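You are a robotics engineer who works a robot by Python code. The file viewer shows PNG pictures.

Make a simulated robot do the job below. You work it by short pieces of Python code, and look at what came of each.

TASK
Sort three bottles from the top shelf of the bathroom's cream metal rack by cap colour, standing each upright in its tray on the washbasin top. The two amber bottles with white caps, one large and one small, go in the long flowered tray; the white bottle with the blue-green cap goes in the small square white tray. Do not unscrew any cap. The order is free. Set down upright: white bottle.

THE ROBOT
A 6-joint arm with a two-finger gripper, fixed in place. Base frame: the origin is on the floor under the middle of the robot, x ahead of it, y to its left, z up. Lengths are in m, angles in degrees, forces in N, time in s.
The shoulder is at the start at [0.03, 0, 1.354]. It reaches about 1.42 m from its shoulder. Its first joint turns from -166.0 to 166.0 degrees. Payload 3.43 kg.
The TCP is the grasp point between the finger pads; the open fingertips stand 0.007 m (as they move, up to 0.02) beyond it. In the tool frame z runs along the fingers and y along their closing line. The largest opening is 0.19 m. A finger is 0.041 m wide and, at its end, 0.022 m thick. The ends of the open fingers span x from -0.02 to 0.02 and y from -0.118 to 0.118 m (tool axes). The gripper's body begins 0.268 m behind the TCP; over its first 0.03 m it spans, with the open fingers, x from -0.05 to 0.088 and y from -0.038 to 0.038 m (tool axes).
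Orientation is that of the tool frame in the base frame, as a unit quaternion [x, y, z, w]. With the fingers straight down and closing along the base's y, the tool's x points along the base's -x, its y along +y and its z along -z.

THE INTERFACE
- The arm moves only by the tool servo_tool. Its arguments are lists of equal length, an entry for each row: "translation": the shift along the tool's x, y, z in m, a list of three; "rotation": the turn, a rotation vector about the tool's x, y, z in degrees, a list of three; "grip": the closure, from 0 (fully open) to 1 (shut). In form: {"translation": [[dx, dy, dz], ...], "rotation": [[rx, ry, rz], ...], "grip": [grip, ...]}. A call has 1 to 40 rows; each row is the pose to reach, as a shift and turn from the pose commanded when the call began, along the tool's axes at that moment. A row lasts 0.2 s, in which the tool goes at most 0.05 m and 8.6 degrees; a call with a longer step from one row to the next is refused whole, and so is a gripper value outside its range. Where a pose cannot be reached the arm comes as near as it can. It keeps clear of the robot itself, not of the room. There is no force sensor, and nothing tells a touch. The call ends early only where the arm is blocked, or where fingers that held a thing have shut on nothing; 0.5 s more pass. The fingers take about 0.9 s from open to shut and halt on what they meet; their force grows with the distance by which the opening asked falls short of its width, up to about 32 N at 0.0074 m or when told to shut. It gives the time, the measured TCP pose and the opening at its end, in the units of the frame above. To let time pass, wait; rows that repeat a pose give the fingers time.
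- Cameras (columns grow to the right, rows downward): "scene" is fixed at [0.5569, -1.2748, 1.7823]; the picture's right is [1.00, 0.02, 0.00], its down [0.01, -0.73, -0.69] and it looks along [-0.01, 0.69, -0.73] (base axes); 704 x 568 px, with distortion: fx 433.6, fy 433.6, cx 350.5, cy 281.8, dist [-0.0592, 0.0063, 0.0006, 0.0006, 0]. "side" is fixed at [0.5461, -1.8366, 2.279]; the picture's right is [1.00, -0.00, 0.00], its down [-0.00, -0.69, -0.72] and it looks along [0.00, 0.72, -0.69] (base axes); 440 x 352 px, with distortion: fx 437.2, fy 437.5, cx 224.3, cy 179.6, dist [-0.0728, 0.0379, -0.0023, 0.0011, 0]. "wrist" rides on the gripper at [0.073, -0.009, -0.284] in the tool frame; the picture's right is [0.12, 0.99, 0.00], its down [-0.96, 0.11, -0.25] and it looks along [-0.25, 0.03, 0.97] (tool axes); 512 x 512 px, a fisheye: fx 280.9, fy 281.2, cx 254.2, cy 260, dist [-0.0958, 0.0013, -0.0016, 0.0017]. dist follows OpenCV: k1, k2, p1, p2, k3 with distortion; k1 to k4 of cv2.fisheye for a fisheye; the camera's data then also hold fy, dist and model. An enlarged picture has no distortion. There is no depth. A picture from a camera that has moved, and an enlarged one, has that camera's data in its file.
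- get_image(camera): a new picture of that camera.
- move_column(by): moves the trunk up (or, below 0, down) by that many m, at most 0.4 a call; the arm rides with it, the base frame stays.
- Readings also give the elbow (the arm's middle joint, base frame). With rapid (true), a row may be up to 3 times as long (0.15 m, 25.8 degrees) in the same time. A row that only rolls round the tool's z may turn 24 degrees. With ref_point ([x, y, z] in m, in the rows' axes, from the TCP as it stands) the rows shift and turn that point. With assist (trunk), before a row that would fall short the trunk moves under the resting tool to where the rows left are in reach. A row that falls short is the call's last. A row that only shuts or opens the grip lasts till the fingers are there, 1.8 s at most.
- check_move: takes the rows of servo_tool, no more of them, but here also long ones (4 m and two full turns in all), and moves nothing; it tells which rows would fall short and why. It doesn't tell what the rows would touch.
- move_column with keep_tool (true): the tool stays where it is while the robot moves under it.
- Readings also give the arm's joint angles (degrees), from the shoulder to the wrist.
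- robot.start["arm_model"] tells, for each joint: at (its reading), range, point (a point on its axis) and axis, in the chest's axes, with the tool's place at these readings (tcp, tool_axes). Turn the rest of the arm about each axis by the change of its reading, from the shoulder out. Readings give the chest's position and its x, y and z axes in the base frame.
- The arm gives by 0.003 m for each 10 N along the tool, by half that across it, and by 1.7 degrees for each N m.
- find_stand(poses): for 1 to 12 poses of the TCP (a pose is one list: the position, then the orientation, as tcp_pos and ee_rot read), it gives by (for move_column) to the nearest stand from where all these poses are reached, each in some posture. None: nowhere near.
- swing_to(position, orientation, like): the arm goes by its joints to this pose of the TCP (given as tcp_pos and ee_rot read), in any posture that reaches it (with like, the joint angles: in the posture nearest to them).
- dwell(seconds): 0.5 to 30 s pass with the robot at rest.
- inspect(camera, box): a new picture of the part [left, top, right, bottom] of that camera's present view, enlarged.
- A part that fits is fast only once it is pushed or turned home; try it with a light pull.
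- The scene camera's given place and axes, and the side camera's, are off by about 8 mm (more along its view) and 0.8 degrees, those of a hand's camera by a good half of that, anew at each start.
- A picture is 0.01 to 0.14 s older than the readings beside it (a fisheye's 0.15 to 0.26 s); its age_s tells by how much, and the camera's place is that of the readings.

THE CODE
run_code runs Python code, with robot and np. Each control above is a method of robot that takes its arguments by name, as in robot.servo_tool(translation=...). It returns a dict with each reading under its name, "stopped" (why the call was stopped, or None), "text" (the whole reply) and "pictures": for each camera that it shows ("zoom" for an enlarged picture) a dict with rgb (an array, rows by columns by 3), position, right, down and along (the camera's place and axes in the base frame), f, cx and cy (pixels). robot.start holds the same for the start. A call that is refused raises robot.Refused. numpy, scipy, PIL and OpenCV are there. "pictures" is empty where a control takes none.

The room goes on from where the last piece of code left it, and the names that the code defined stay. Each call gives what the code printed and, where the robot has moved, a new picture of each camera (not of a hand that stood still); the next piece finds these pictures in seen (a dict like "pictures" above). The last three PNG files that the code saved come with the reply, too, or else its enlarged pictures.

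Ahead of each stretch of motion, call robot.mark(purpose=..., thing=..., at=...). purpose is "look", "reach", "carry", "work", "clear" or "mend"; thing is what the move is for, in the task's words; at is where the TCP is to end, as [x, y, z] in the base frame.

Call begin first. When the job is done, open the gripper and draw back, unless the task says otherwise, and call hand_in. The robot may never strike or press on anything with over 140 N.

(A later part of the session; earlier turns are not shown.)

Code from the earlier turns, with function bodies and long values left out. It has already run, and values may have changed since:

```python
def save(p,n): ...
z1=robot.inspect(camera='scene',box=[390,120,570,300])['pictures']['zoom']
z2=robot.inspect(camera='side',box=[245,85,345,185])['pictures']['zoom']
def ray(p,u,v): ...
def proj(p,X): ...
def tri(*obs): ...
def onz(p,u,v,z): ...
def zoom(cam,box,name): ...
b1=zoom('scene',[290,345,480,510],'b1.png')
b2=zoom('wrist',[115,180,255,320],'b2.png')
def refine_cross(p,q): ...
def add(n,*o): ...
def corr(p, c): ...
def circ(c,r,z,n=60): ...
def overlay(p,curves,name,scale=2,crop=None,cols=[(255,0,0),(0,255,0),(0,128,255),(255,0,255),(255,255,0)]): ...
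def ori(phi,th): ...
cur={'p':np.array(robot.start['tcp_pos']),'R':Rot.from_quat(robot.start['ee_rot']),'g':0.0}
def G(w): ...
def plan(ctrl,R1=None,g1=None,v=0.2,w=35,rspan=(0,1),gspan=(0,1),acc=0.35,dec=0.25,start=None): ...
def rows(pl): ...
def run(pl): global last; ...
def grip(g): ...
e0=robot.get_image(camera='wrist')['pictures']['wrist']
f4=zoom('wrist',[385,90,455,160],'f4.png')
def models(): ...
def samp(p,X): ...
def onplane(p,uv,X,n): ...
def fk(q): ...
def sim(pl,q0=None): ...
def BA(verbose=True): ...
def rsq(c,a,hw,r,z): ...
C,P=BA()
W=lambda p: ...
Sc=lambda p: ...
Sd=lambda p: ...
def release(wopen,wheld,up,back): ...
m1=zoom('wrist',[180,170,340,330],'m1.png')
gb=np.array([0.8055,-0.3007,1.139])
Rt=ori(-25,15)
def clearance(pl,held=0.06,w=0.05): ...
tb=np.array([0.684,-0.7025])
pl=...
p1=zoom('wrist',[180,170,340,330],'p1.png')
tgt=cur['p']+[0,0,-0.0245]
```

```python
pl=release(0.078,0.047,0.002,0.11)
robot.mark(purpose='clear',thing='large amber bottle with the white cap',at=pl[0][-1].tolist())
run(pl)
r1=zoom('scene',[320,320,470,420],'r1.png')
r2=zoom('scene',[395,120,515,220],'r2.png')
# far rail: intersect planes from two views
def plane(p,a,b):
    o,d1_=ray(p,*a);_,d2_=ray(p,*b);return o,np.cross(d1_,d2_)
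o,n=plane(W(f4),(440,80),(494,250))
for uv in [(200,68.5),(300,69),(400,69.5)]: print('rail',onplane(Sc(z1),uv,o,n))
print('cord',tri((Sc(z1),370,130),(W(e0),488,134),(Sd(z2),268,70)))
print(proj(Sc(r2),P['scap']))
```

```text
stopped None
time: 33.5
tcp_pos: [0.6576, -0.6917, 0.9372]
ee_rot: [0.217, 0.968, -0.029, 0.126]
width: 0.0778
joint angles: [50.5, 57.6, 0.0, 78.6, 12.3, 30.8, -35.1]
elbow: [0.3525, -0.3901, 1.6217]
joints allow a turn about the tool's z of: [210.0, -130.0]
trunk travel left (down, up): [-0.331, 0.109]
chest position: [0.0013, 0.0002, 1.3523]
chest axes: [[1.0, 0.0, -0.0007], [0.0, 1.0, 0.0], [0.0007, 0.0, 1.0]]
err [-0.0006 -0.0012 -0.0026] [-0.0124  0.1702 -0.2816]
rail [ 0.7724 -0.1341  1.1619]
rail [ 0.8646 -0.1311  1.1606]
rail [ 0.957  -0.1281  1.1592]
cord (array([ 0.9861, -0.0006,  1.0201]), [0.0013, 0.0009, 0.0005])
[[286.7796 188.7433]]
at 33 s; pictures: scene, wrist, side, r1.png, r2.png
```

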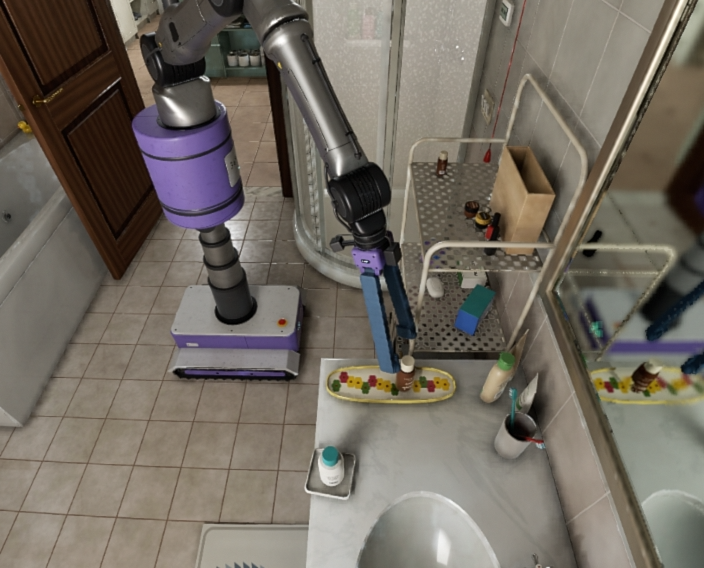

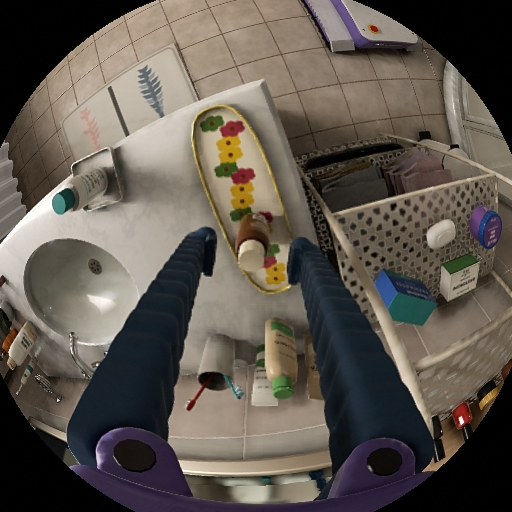

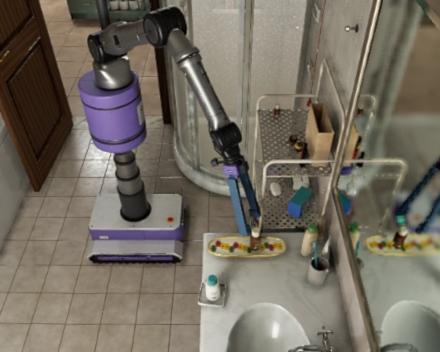

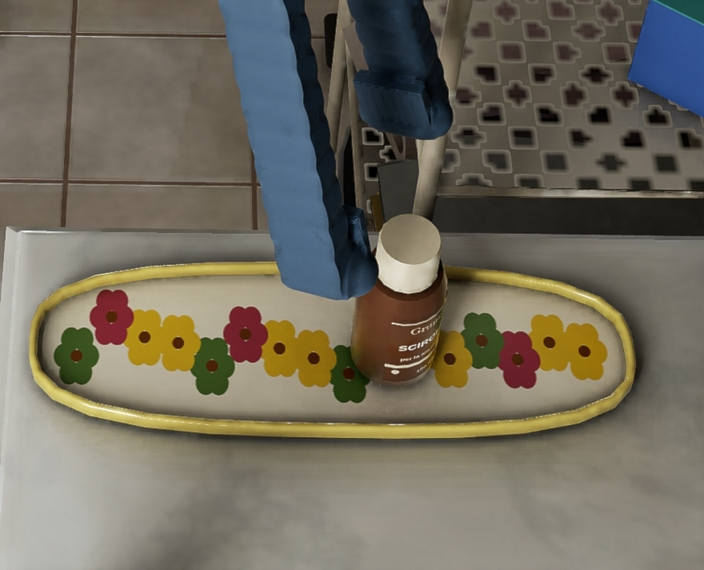

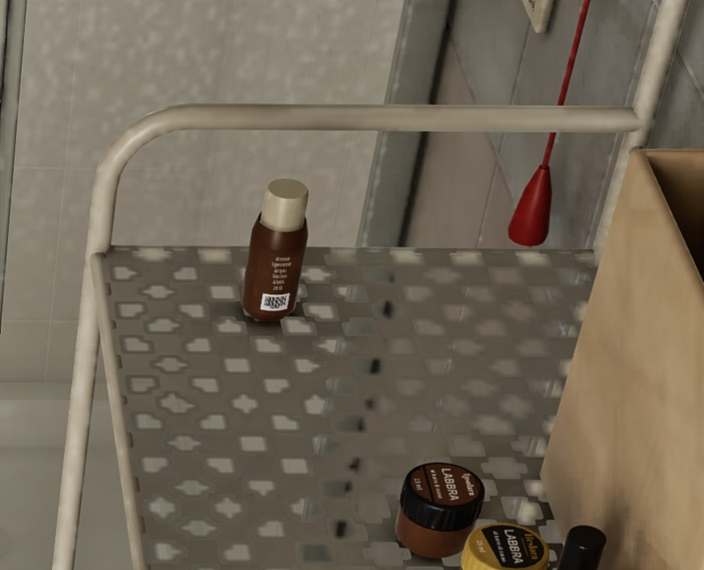

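```python
Rs_=ori(-85,0);gs_=np.array([0.797,-0.1915,1.114])
pl=plan([[0.60,-0.67,1.06],[0.58,-0.50,1.23],[0.72,-0.28,1.30],[gs_[0],gs_[1],1.275],[gs_[0],gs_[1],1.20]],Rs_,G(0.06),v=0.23,rspan=(0.1,0.85))
q=sim(pl);clearance(pl,0,0.078)
print(robot.check_move(**rows(pl))['text'])
```

```text
[[  0.655  -0.689   0.947  51.     57.     79.     13.     31.    -36.      0.59 ]
 [  0.645  -0.685   0.967  51.     55.     81.     13.     31.    -36.      0.59 ]
 [  0.631  -0.676   1.     51.     51.     84.     13.     32.    -36.      0.6  ]
 [  0.616  -0.659   1.04   51.     47.     87.     11.     33.    -33.      0.6  ]
 [  0.604  -0.638   1.079  51.     43.     90.      9.     35.    -27.      0.61 ]
 [  0.595  -0.612   1.115  49.     39.     92.      7.     37.    -20.      0.61 ]
 [  0.59   -0.581   1.149  48.     35.     94.      5.     40.    -11.      0.62 ]
 [  0.589  -0.547   1.179  45.     32.     95.      3.     43.     -2.      0.62 ]
 [  0.595  -0.511   1.207  43.     30.     96.      1.     46.      8.      0.63 ]
 [  0.607  -0.473   1.23   39.     28.     95.     -0.     50.     17.      0.64 ]
 [  0.624  -0.435   1.248  36.     27.     93.     -1.     54.     27.      0.64 ]
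 [  0.646  -0.397   1.263  32.     27.     91.     -1.     57.     36.      0.65 ]
 [  0.67   -0.359   1.274  29.     28.     88.     -1.     61.     45.      0.65 ]
 [  0.695  -0.322   1.284  25.     29.     85.     -1.     64.     52.      0.66 ]
 [  0.721  -0.284   1.29   22.     30.     82.     -1.     67.     59.      0.66 ]
 [  0.748  -0.248   1.29   19.     32.     79.     -0.     69.     65.      0.67 ]
 [  0.776  -0.215   1.277  16.     34.     76.      0.     70.     69.      0.67 ]
 [  0.791  -0.198   1.248  15.     36.     77.      0.     67.     70.      0.68 ]
 [  0.796  -0.193   1.223  14.     37.     78.      0.     65.     71.      0.68 ]
 [  0.797  -0.192   1.206  14.     38.     79.      0.     63.     71.      0.68 ]
 [  0.797  -0.192   1.2    14.     38.     79.      0.     62.     71.      0.68 ]]
clearance [0.051 0.052 0.051 0.05  0.051 0.055 0.065 0.079 0.103 0.128 0.141 0.151 0.162 0.168 0.146 0.124 0.095 0.062 0.037 0.024 0.02 ]
every row is in reach
at 33 s; pictures: scene, wrist, side
```

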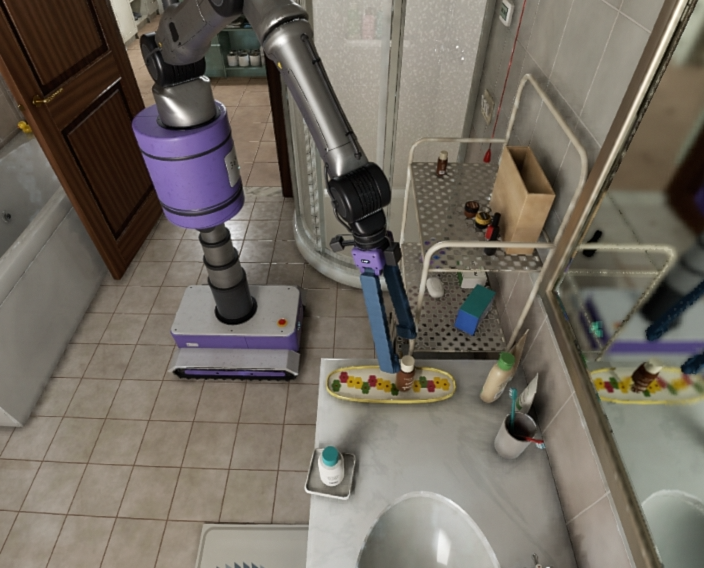

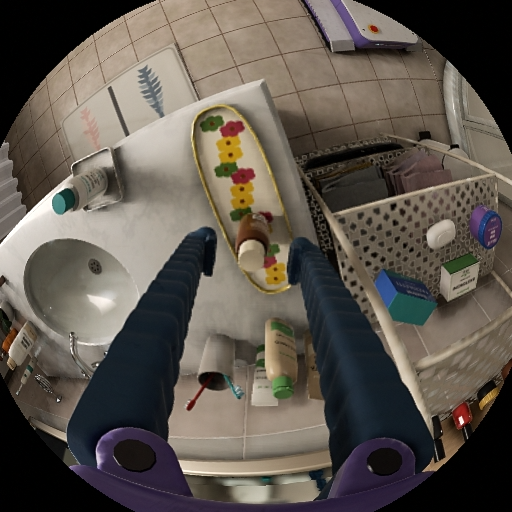

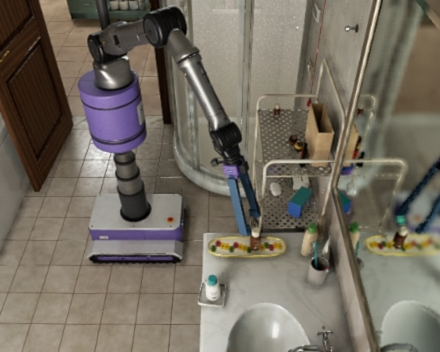

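```python
robot.mark(purpose='reach',thing='small amber bottle with the white cap',at=gs_.tolist())
run(pl)
s1=zoom('wrist',[190,165,320,295],'s1.png')
s2=zoom('scene',[395,120,515,220],'s2.png')
print(proj(W(s1),[P['scap'],last['tcp_pos']]))
```

```text
stopped None
time: 38.1
tcp_pos: [0.7981, -0.191, 1.1998]
ee_rot: [0.677, 0.736, 0.001, 0.0]
width: 0.0594
joint angles: [14.1, 38.1, 0.0, 79.3, 0.1, 62.6, 71.0]
elbow: [0.4059, -0.0935, 1.7759]
joints allow a turn about the tool's z of: [100.0, -240.0]
trunk travel left (down, up): [-0.331, 0.109]
chest position: [0.0015, 0.0003, 1.3523]
chest axes: [[1.0, 0.0, -0.0009], [0.0, 1.0, 0.0], [0.0009, 0.0, 1.0]]
err [ 0.0011  0.0005 -0.0002] [ 0.0845 -0.0774 -0.218 ]
[[245.7852 350.5063]
 [249.1177 378.0018]]
at 38 s; pictures: scene, wrist, side, s1.png, s2.png
```

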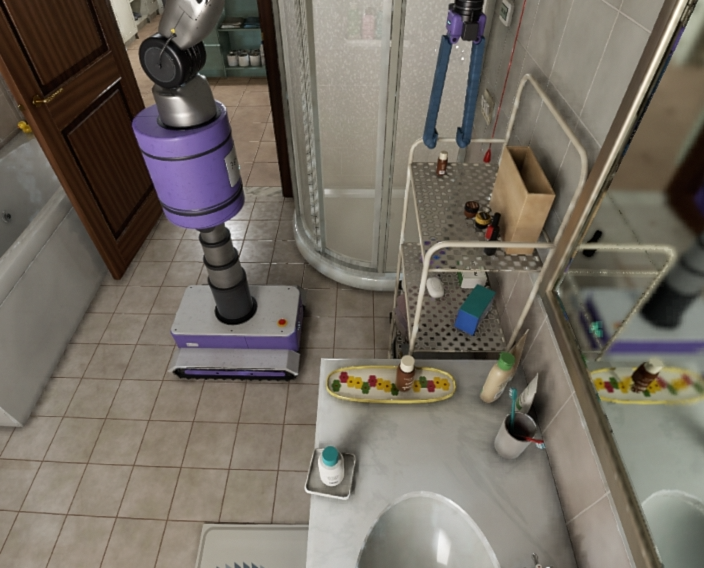

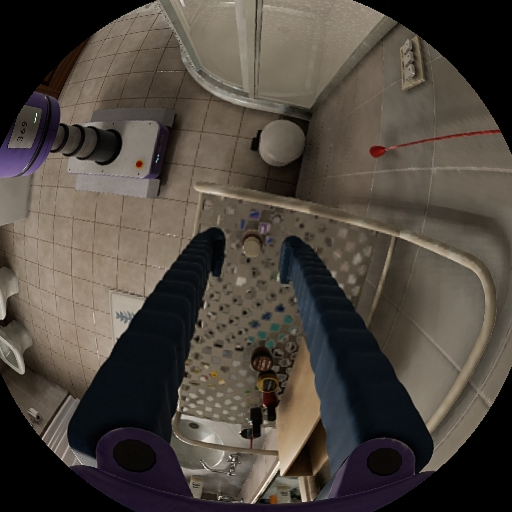

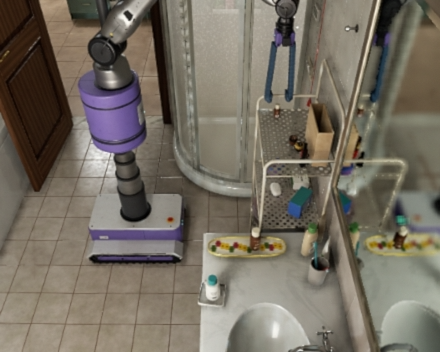

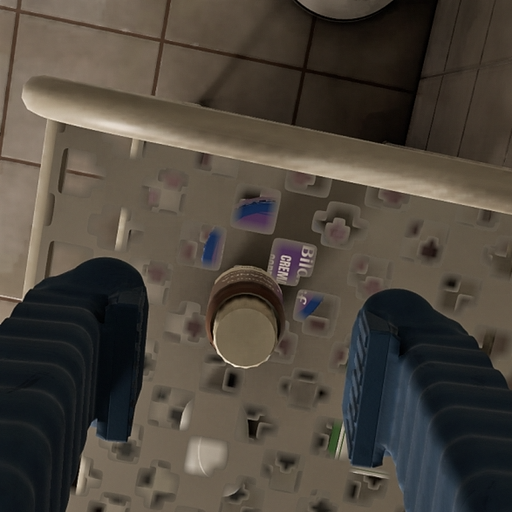

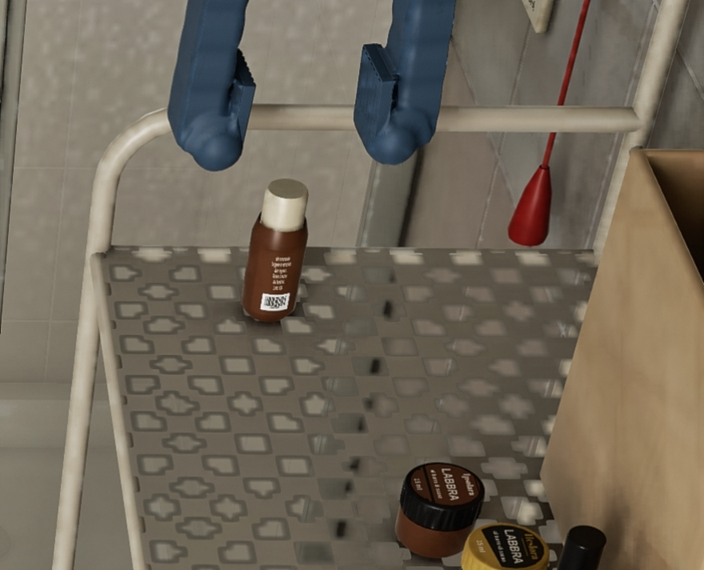

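```python
X=tri((W(s1),245,337),(Sc(s2),288,189),(W(m1),470,169.5));print(X, onz(W(s1),245,337,1.155))
gs_=np.array([0.7965,-0.1905,1.113])
robot.mark(purpose='reach',thing='small amber bottle with the white cap',at=gs_.tolist())
run(plan([gs_],v=0.11,dec=0.18))
assert last['stopped'] is None
grip(1.0)
gs_meas=np.array(last['tcp_pos'])
t1=zoom('wrist',[190,185,320,315],'t1.png')
t2=zoom('scene',[415,135,475,185],'t2.png')
ts=np.array([0.575,-0.7005]);Rts=ori(-70,0)
pl=plan([cur['p']+[0,-0.002,0.05],[0.76,-0.225,1.19],[0.62,-0.33,1.21],[0.565,-0.58,1.08],[ts[0],ts[1],0.95],[ts[0],ts[1],0.83]],Rts,v=0.22,rspan=(0.2,0.8))
q=sim(pl);clearance(pl,0.03,0.03)
```

```text
(array([ 0.7977, -0.1901,  1.1533]), [0.0014, 0.0012, 0.0007]) [ 0.7965 -0.189   1.155 ]
stopped None
time: 39.7
tcp_pos: [0.7964, -0.1915, 1.1128]
ee_rot: [0.677, 0.736, 0.001, 0.0]
width: 0.0594
joint angles: [14.0, 42.0, 0.0, 84.1, 0.1, 53.9, 71.0]
elbow: [0.4336, -0.1011, 1.7462]
joints allow a turn about the tool's z of: [100.0, -240.0]
trunk travel left (down, up): [-0.331, 0.109]
chest position: [0.0015, 0.0003, 1.3523]
chest axes: [[1.0, 0.0, -0.0009], [0.0, 1.0, 0.0], [0.0009, 0.0, 1.0]]
err [-0.0001 -0.001  -0.0002] [ 0.0845 -0.0774 -0.218 ]
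stopped None
time: 40.5
tcp_pos: [0.7967, -0.1915, 1.1126]
ee_rot: [0.677, 0.736, 0.0, 0.0]
width: 0.028
joint angles: [14.0, 42.1, 0.0, 83.9, 0.1, 54.1, 71.1]
elbow: [0.4336, -0.1011, 1.7462]
joints allow a turn about the tool's z of: [100.0, -240.0]
trunk travel left (down, up): [-0.331, 0.109]
chest position: [0.0004, 0.001, 1.3517]
chest axes: [[1.0, 0.0, -0.001], [0.0, 1.0, 0.0], [0.001, 0.0, 1.0]]
err [ 0.0002 -0.001  -0.0004] [-0.    -0.    -0.218]
[[ 0.796 -0.191  1.121 14.    42.    84.     0.    55.    71.     1.   ]
 [ 0.794 -0.193  1.142 14.    41.    83.     0.    57.    71.     1.   ]
 [ 0.783 -0.205  1.173 15.    38.    83.     0.    59.    70.     1.   ]
 [ 0.752 -0.23   1.188 18.    36.    86.     0.    58.    67.     1.   ]
 [ 0.719 -0.256  1.195 20.    33.    90.     0.    57.    65.     1.   ]
 [ 0.685 -0.282  1.201 23.    31.    93.     0.    56.    61.     1.   ]
 [ 0.655 -0.312  1.2   27.    30.    95.     0.    55.    57.     1.   ]
 [ 0.631 -0.347  1.192 30.    30.    97.     0.    54.    52.     1.   ]
 [ 0.614 -0.384  1.178 33.    31.    97.     0.    53.    48.     1.   ]
 [ 0.601 -0.421  1.162 36.    33.    96.     0.    52.    43.     1.   ]
 [ 0.592 -0.458  1.143 39.    35.    94.     0.    51.    39.     1.   ]
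 [ 0.584 -0.495  1.123 42.    38.    92.     0.    50.    34.     1.   ]
 [ 0.578 -0.532  1.101 44.    41.    89.     0.    50.    30.     1.   ]
 [ 0.573 -0.567  1.078 46.    44.    86.     0.    50.    27.     1.   ]
 [ 0.57  -0.601  1.052 48.    47.    82.     0.    50.    24.     1.   ]
 [ 0.57  -0.633  1.023 50.    51.    78.     0.    51.    21.     1.   ]
 [ 0.572 -0.66   0.99  51.    55.    74.     0.    51.    19.     1.   ]
 [ 0.573 -0.68   0.952 51.    59.    71.     0.    50.    19.     1.   ]
 [ 0.574 -0.692  0.911 52.    63.    68.     0.    49.    18.     1.   ]
 [ 0.575 -0.698  0.877 52.    66.    67.     0.    48.    18.     1.   ]
 [ 0.575 -0.7    0.852 52.    68.    66.     0.    47.    18.     1.   ]
 [ 0.575 -0.7    0.836 52.    69.    65.     0.    46.    18.     1.   ]
 [ 0.575 -0.7    0.83  52.    69.    65.     0.    46.    18.     1.   ]]
clearance [0.017 0.02  0.031 0.057 0.072 0.078 0.084 0.087 0.084 0.081 0.079 0.079 0.083 0.079 0.084 0.093 0.096 0.1   0.103 0.105 0.106 0.106 0.106]
at 41 s; pictures: scene, wrist, side, t1.png, t2.png
```

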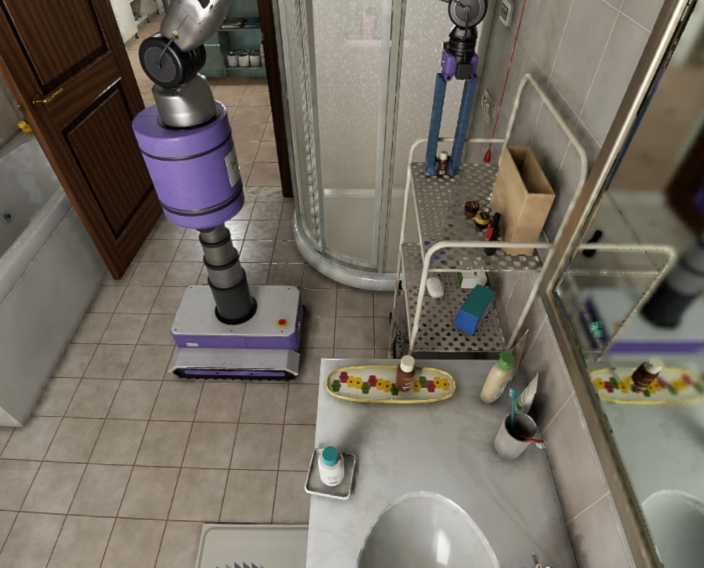

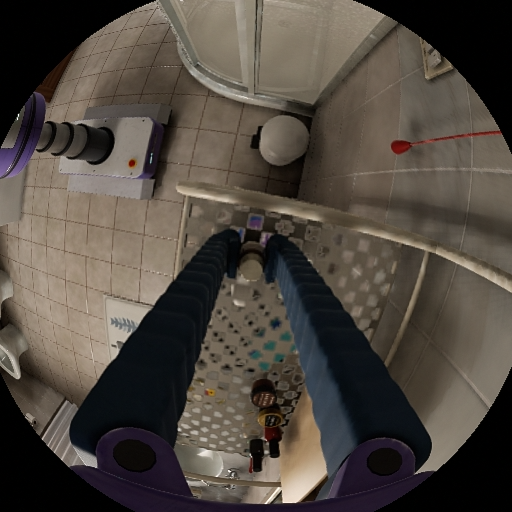

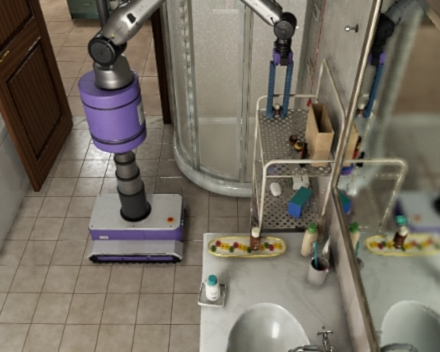

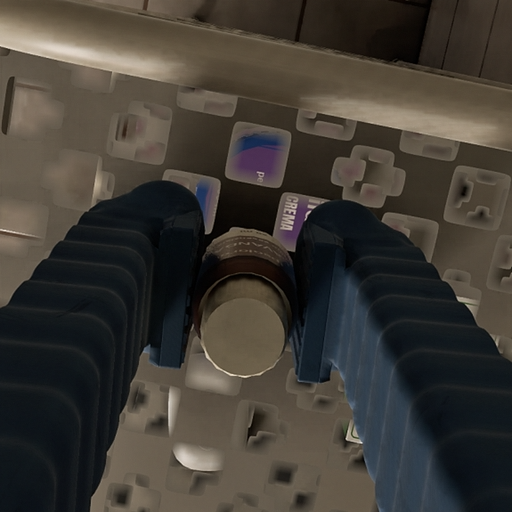

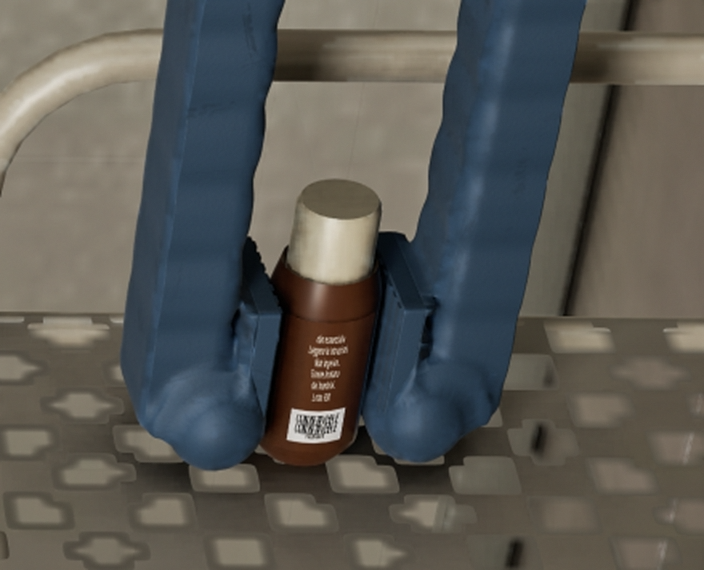

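```python
ts=np.array([0.573,-0.7025])
robot.mark(purpose='carry',thing='small amber bottle with the white cap',at=[ts[0],ts[1],0.806])
pl=plan([cur['p']+[0,-0.002,0.05],[0.76,-0.225,1.19],[0.62,-0.33,1.21],[0.56,-0.58,1.08],[ts[0],ts[1],0.95],[ts[0],ts[1],0.83]],None,v=0.22)
clearance(pl,0.03,0.045)
run(pl)
u1=zoom('wrist',[170,160,340,330],'u1.png')
u2=zoom('scene',[320,330,440,420],'u2.png')
```

```text
clearance [0.016 0.019 0.031 0.056 0.072 0.078 0.084 0.084 0.081 0.078 0.076 0.077 0.082 0.081 0.086 0.088 0.095 0.104 0.099 0.097 0.097 0.097 0.097]
stopped None
time: 45.6
tcp_pos: [0.5721, -0.7019, 0.8287]
ee_rot: [0.677, 0.736, 0.0, 0.0]
width: 0.028
joint angles: [52.3, 69.2, 0.0, 65.2, 0.0, 45.7, 32.8]
elbow: [0.3651, -0.4333, 1.5132]
joints allow a turn about the tool's z of: [140.0, -200.0]
trunk travel left (down, up): [-0.331, 0.109]
chest position: [0.0, 0.0008, 1.3517]
chest axes: [[1.0, 0.0, -0.0008], [0.0, 1.0, 0.0001], [0.0008, -0.0001, 1.0]]
err [-0.0009  0.0006 -0.0013] [-0.    -0.    -0.218]
at 46 s; pictures: scene, wrist, side, u1.png, u2.png
```

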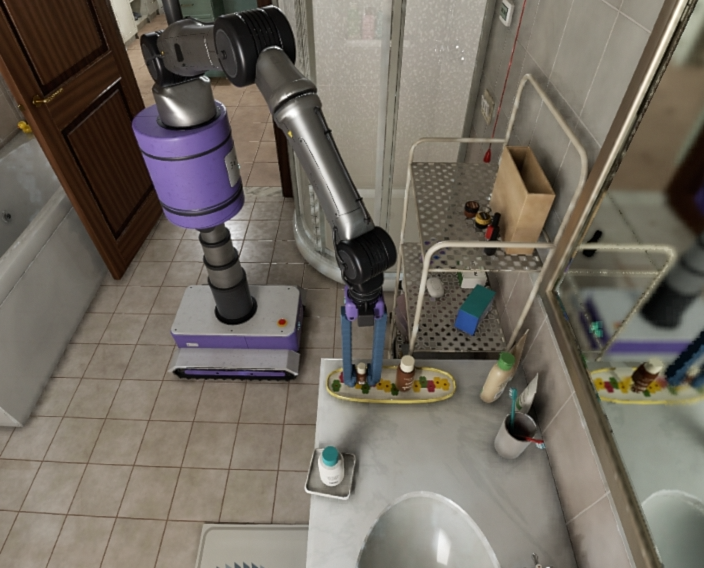

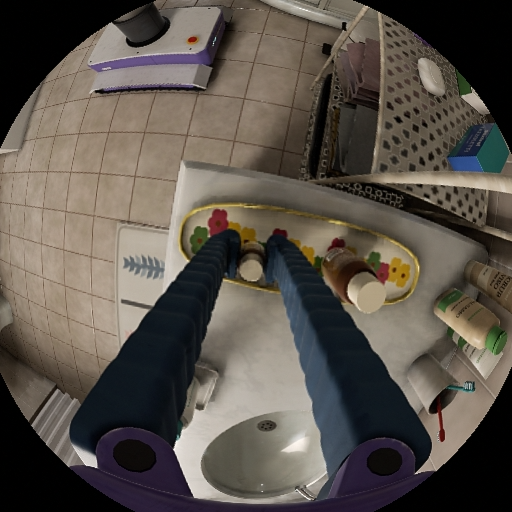

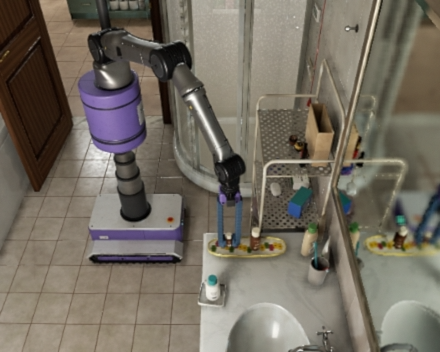

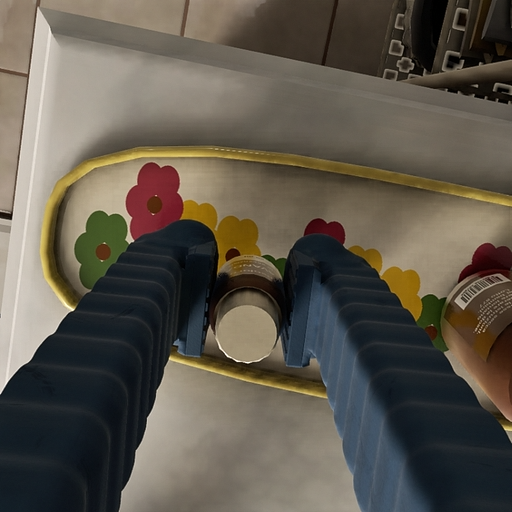

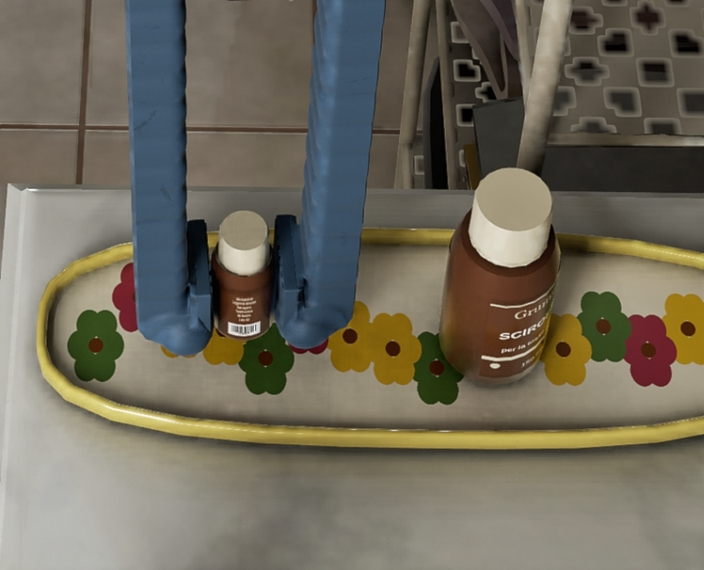

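```python
tgt=np.r_[cur['p'][:2],0.8062]
robot.mark(purpose='carry',thing='small amber bottle with the white cap',at=tgt.tolist())
run(plan([tgt],v=0.06,dec=0.08))
v1=zoom('wrist',[170,160,340,330],'v1.png')
v2=zoom('scene',[320,330,440,420],'v2.png')
print(tri((W(v1),247,333.5),(Sc(v2),243,255)))
```

```text
stopped None
time: 46.7
tcp_pos: [0.5732, -0.702, 0.8082]
ee_rot: [0.677, 0.736, 0.0, 0.0]
width: 0.028
joint angles: [52.3, 70.9, 0.0, 64.3, 0.0, 44.9, 32.8]
elbow: [0.366, -0.4375, 1.4976]
joints allow a turn about the tool's z of: [140.0, -200.0]
trunk travel left (down, up): [-0.331, 0.109]
chest position: [0.0008, -0.0003, 1.3534]
chest axes: [[1.0, 0.0, -0.0006], [0.0, 1.0, -0.0001], [0.0006, 0.0001, 1.0]]
err [0.0002 0.0005 0.002 ] [-0.    -0.    -0.218]
(array([ 0.5726, -0.7023,  0.849 ]), [0.0013, 0.0013])
at 47 s; pictures: scene, wrist, side, v1.png, v2.png
```

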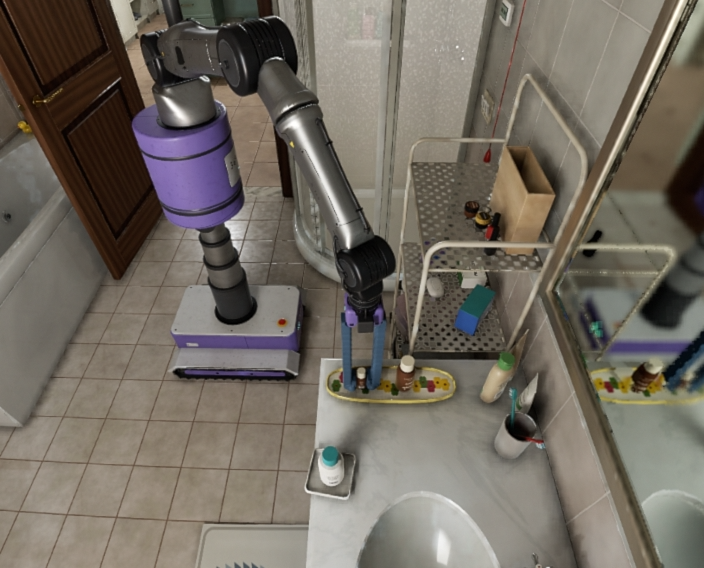

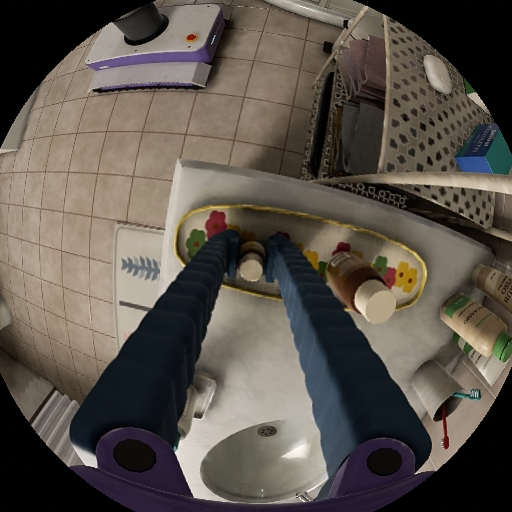

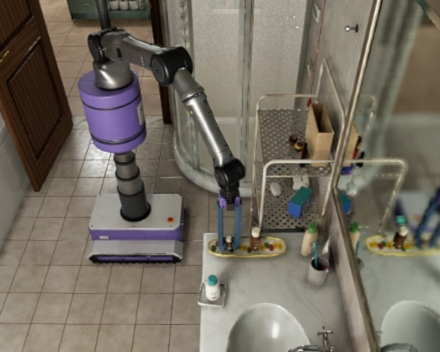

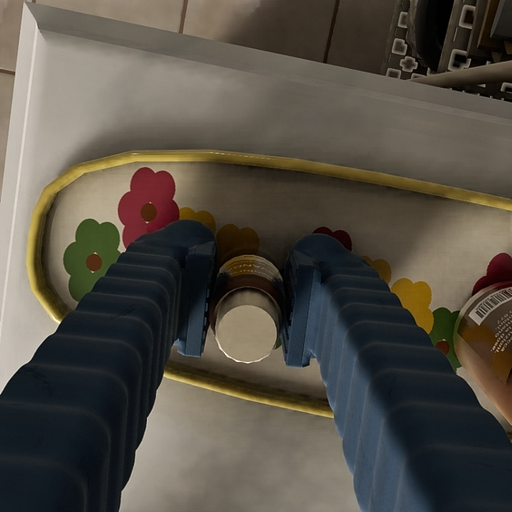

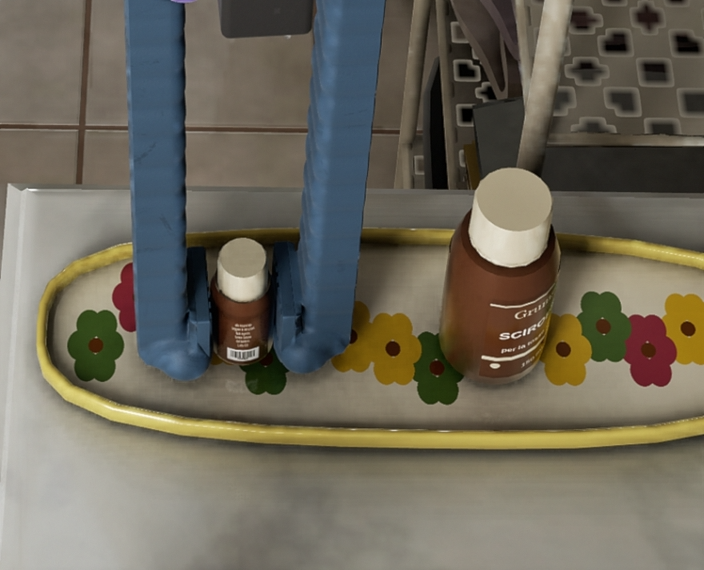

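```python
p0=cur['p']+[0,0,0.002];R=cur['R'];g=G(0.055);end=np.array([0.51,-0.665,1.04])
Ps,Rs,gs=plan([p0+[0,0,0.10],p0+[0,0,0.19],end],None,0.0,start=dict(p=p0,R=R,g=g),v=0.18,acc=0.3,dec=0.25,gspan=(0.52,1.0))
pl=([p0]*3+list(Ps),[R]*3+Rs,[G(0.037),g,g]+gs)
print(np.c_[pl[0],pl[2]])
robot.mark(purpose='clear',thing='small amber bottle with the white cap',at=end.tolist())
run(pl)
w1=zoom('scene',[290,335,480,510],'w1.png')
w2=zoom('scene',[390,120,570,300],'w2.png')
w3=zoom('side',[190,215,340,315],'w3.png')
```

```text
[[ 0.573  -0.7025  0.8082  0.8053]
 [ 0.573  -0.7025  0.8082  0.7105]
 [ 0.573  -0.7025  0.8082  0.7105]
 [ 0.573  -0.7025  0.8147  0.7105]
 [ 0.573  -0.7025  0.8322  0.7105]
 [ 0.573  -0.7025  0.8604  0.7105]
 [ 0.573  -0.7025  0.8942  0.7105]
 [ 0.573  -0.7025  0.928   0.7105]
 [ 0.5724 -0.7022  0.9618  0.6478]
 [ 0.5607 -0.6952  0.9924  0.4458]
 [ 0.5415 -0.6837  1.0153  0.2238]
 [ 0.525  -0.6739  1.0294  0.0819]
 [ 0.5141 -0.6675  1.0372  0.0176]
 [ 0.51   -0.665   1.04    0.    ]]
stopped None
time: 50.1
tcp_pos: [0.51, -0.6661, 1.0393]
ee_rot: [0.676, 0.737, 0.001, 0.0]
width: 0.1899
joint angles: [54.4, 48.9, 0.0, 80.6, 0.3, 50.4, 30.5]
elbow: [0.2979, -0.3752, 1.6955]
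joints allow a turn about the tool's z of: [140.0, -200.0]
trunk travel left (down, up): [-0.331, 0.109]
chest position: [0.0008, -0.0005, 1.3533]
chest axes: [[1.0, 0.0, -0.0006], [0.0, 1.0, 0.0], [0.0006, 0.0, 1.0]]
err [ 0.     -0.0011 -0.0007] [ 0.0845 -0.0774 -0.0561]
at 50 s; pictures: scene, wrist, side, w1.png, w2.png, w3.png
```

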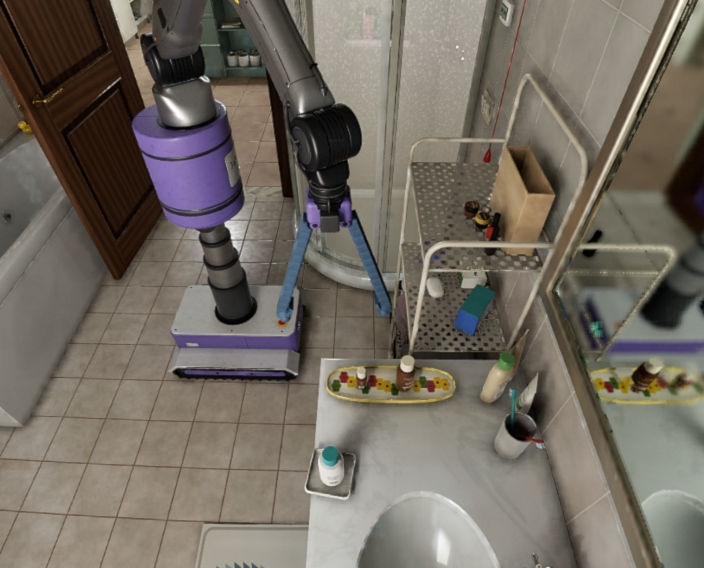

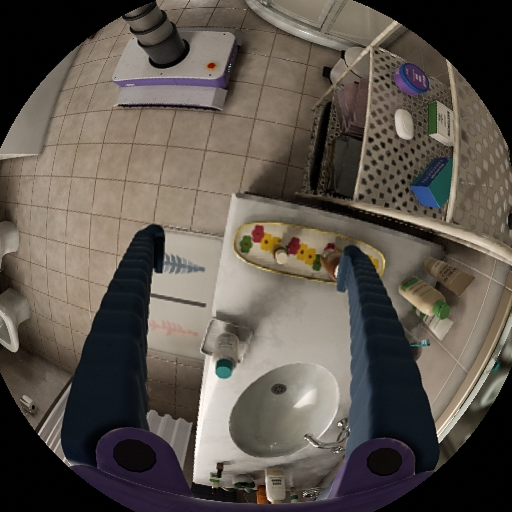

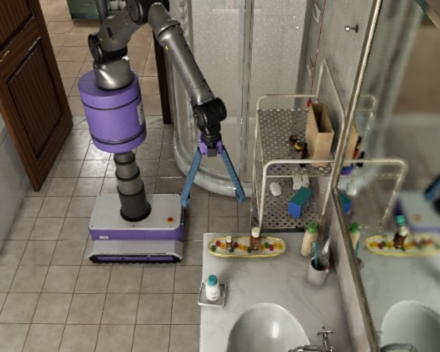

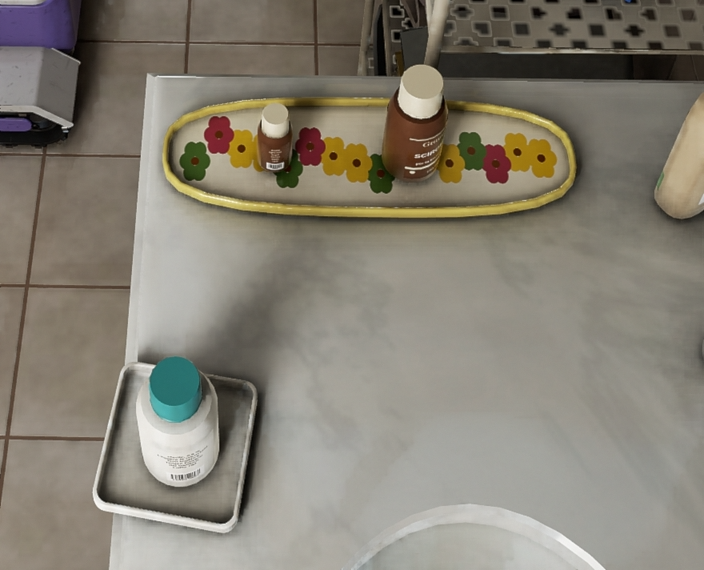

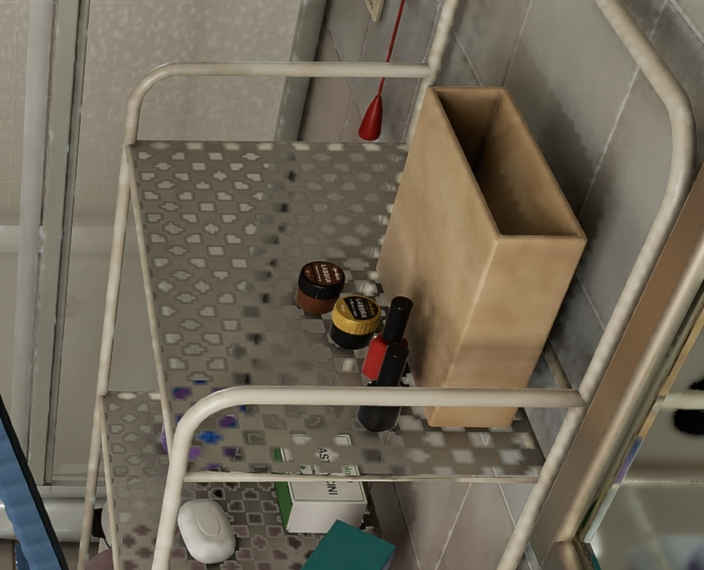

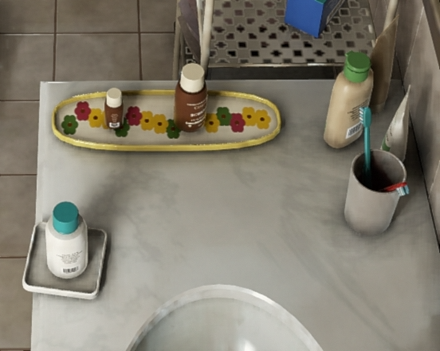

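Request:
hand_in()

```text
Handed in.
```

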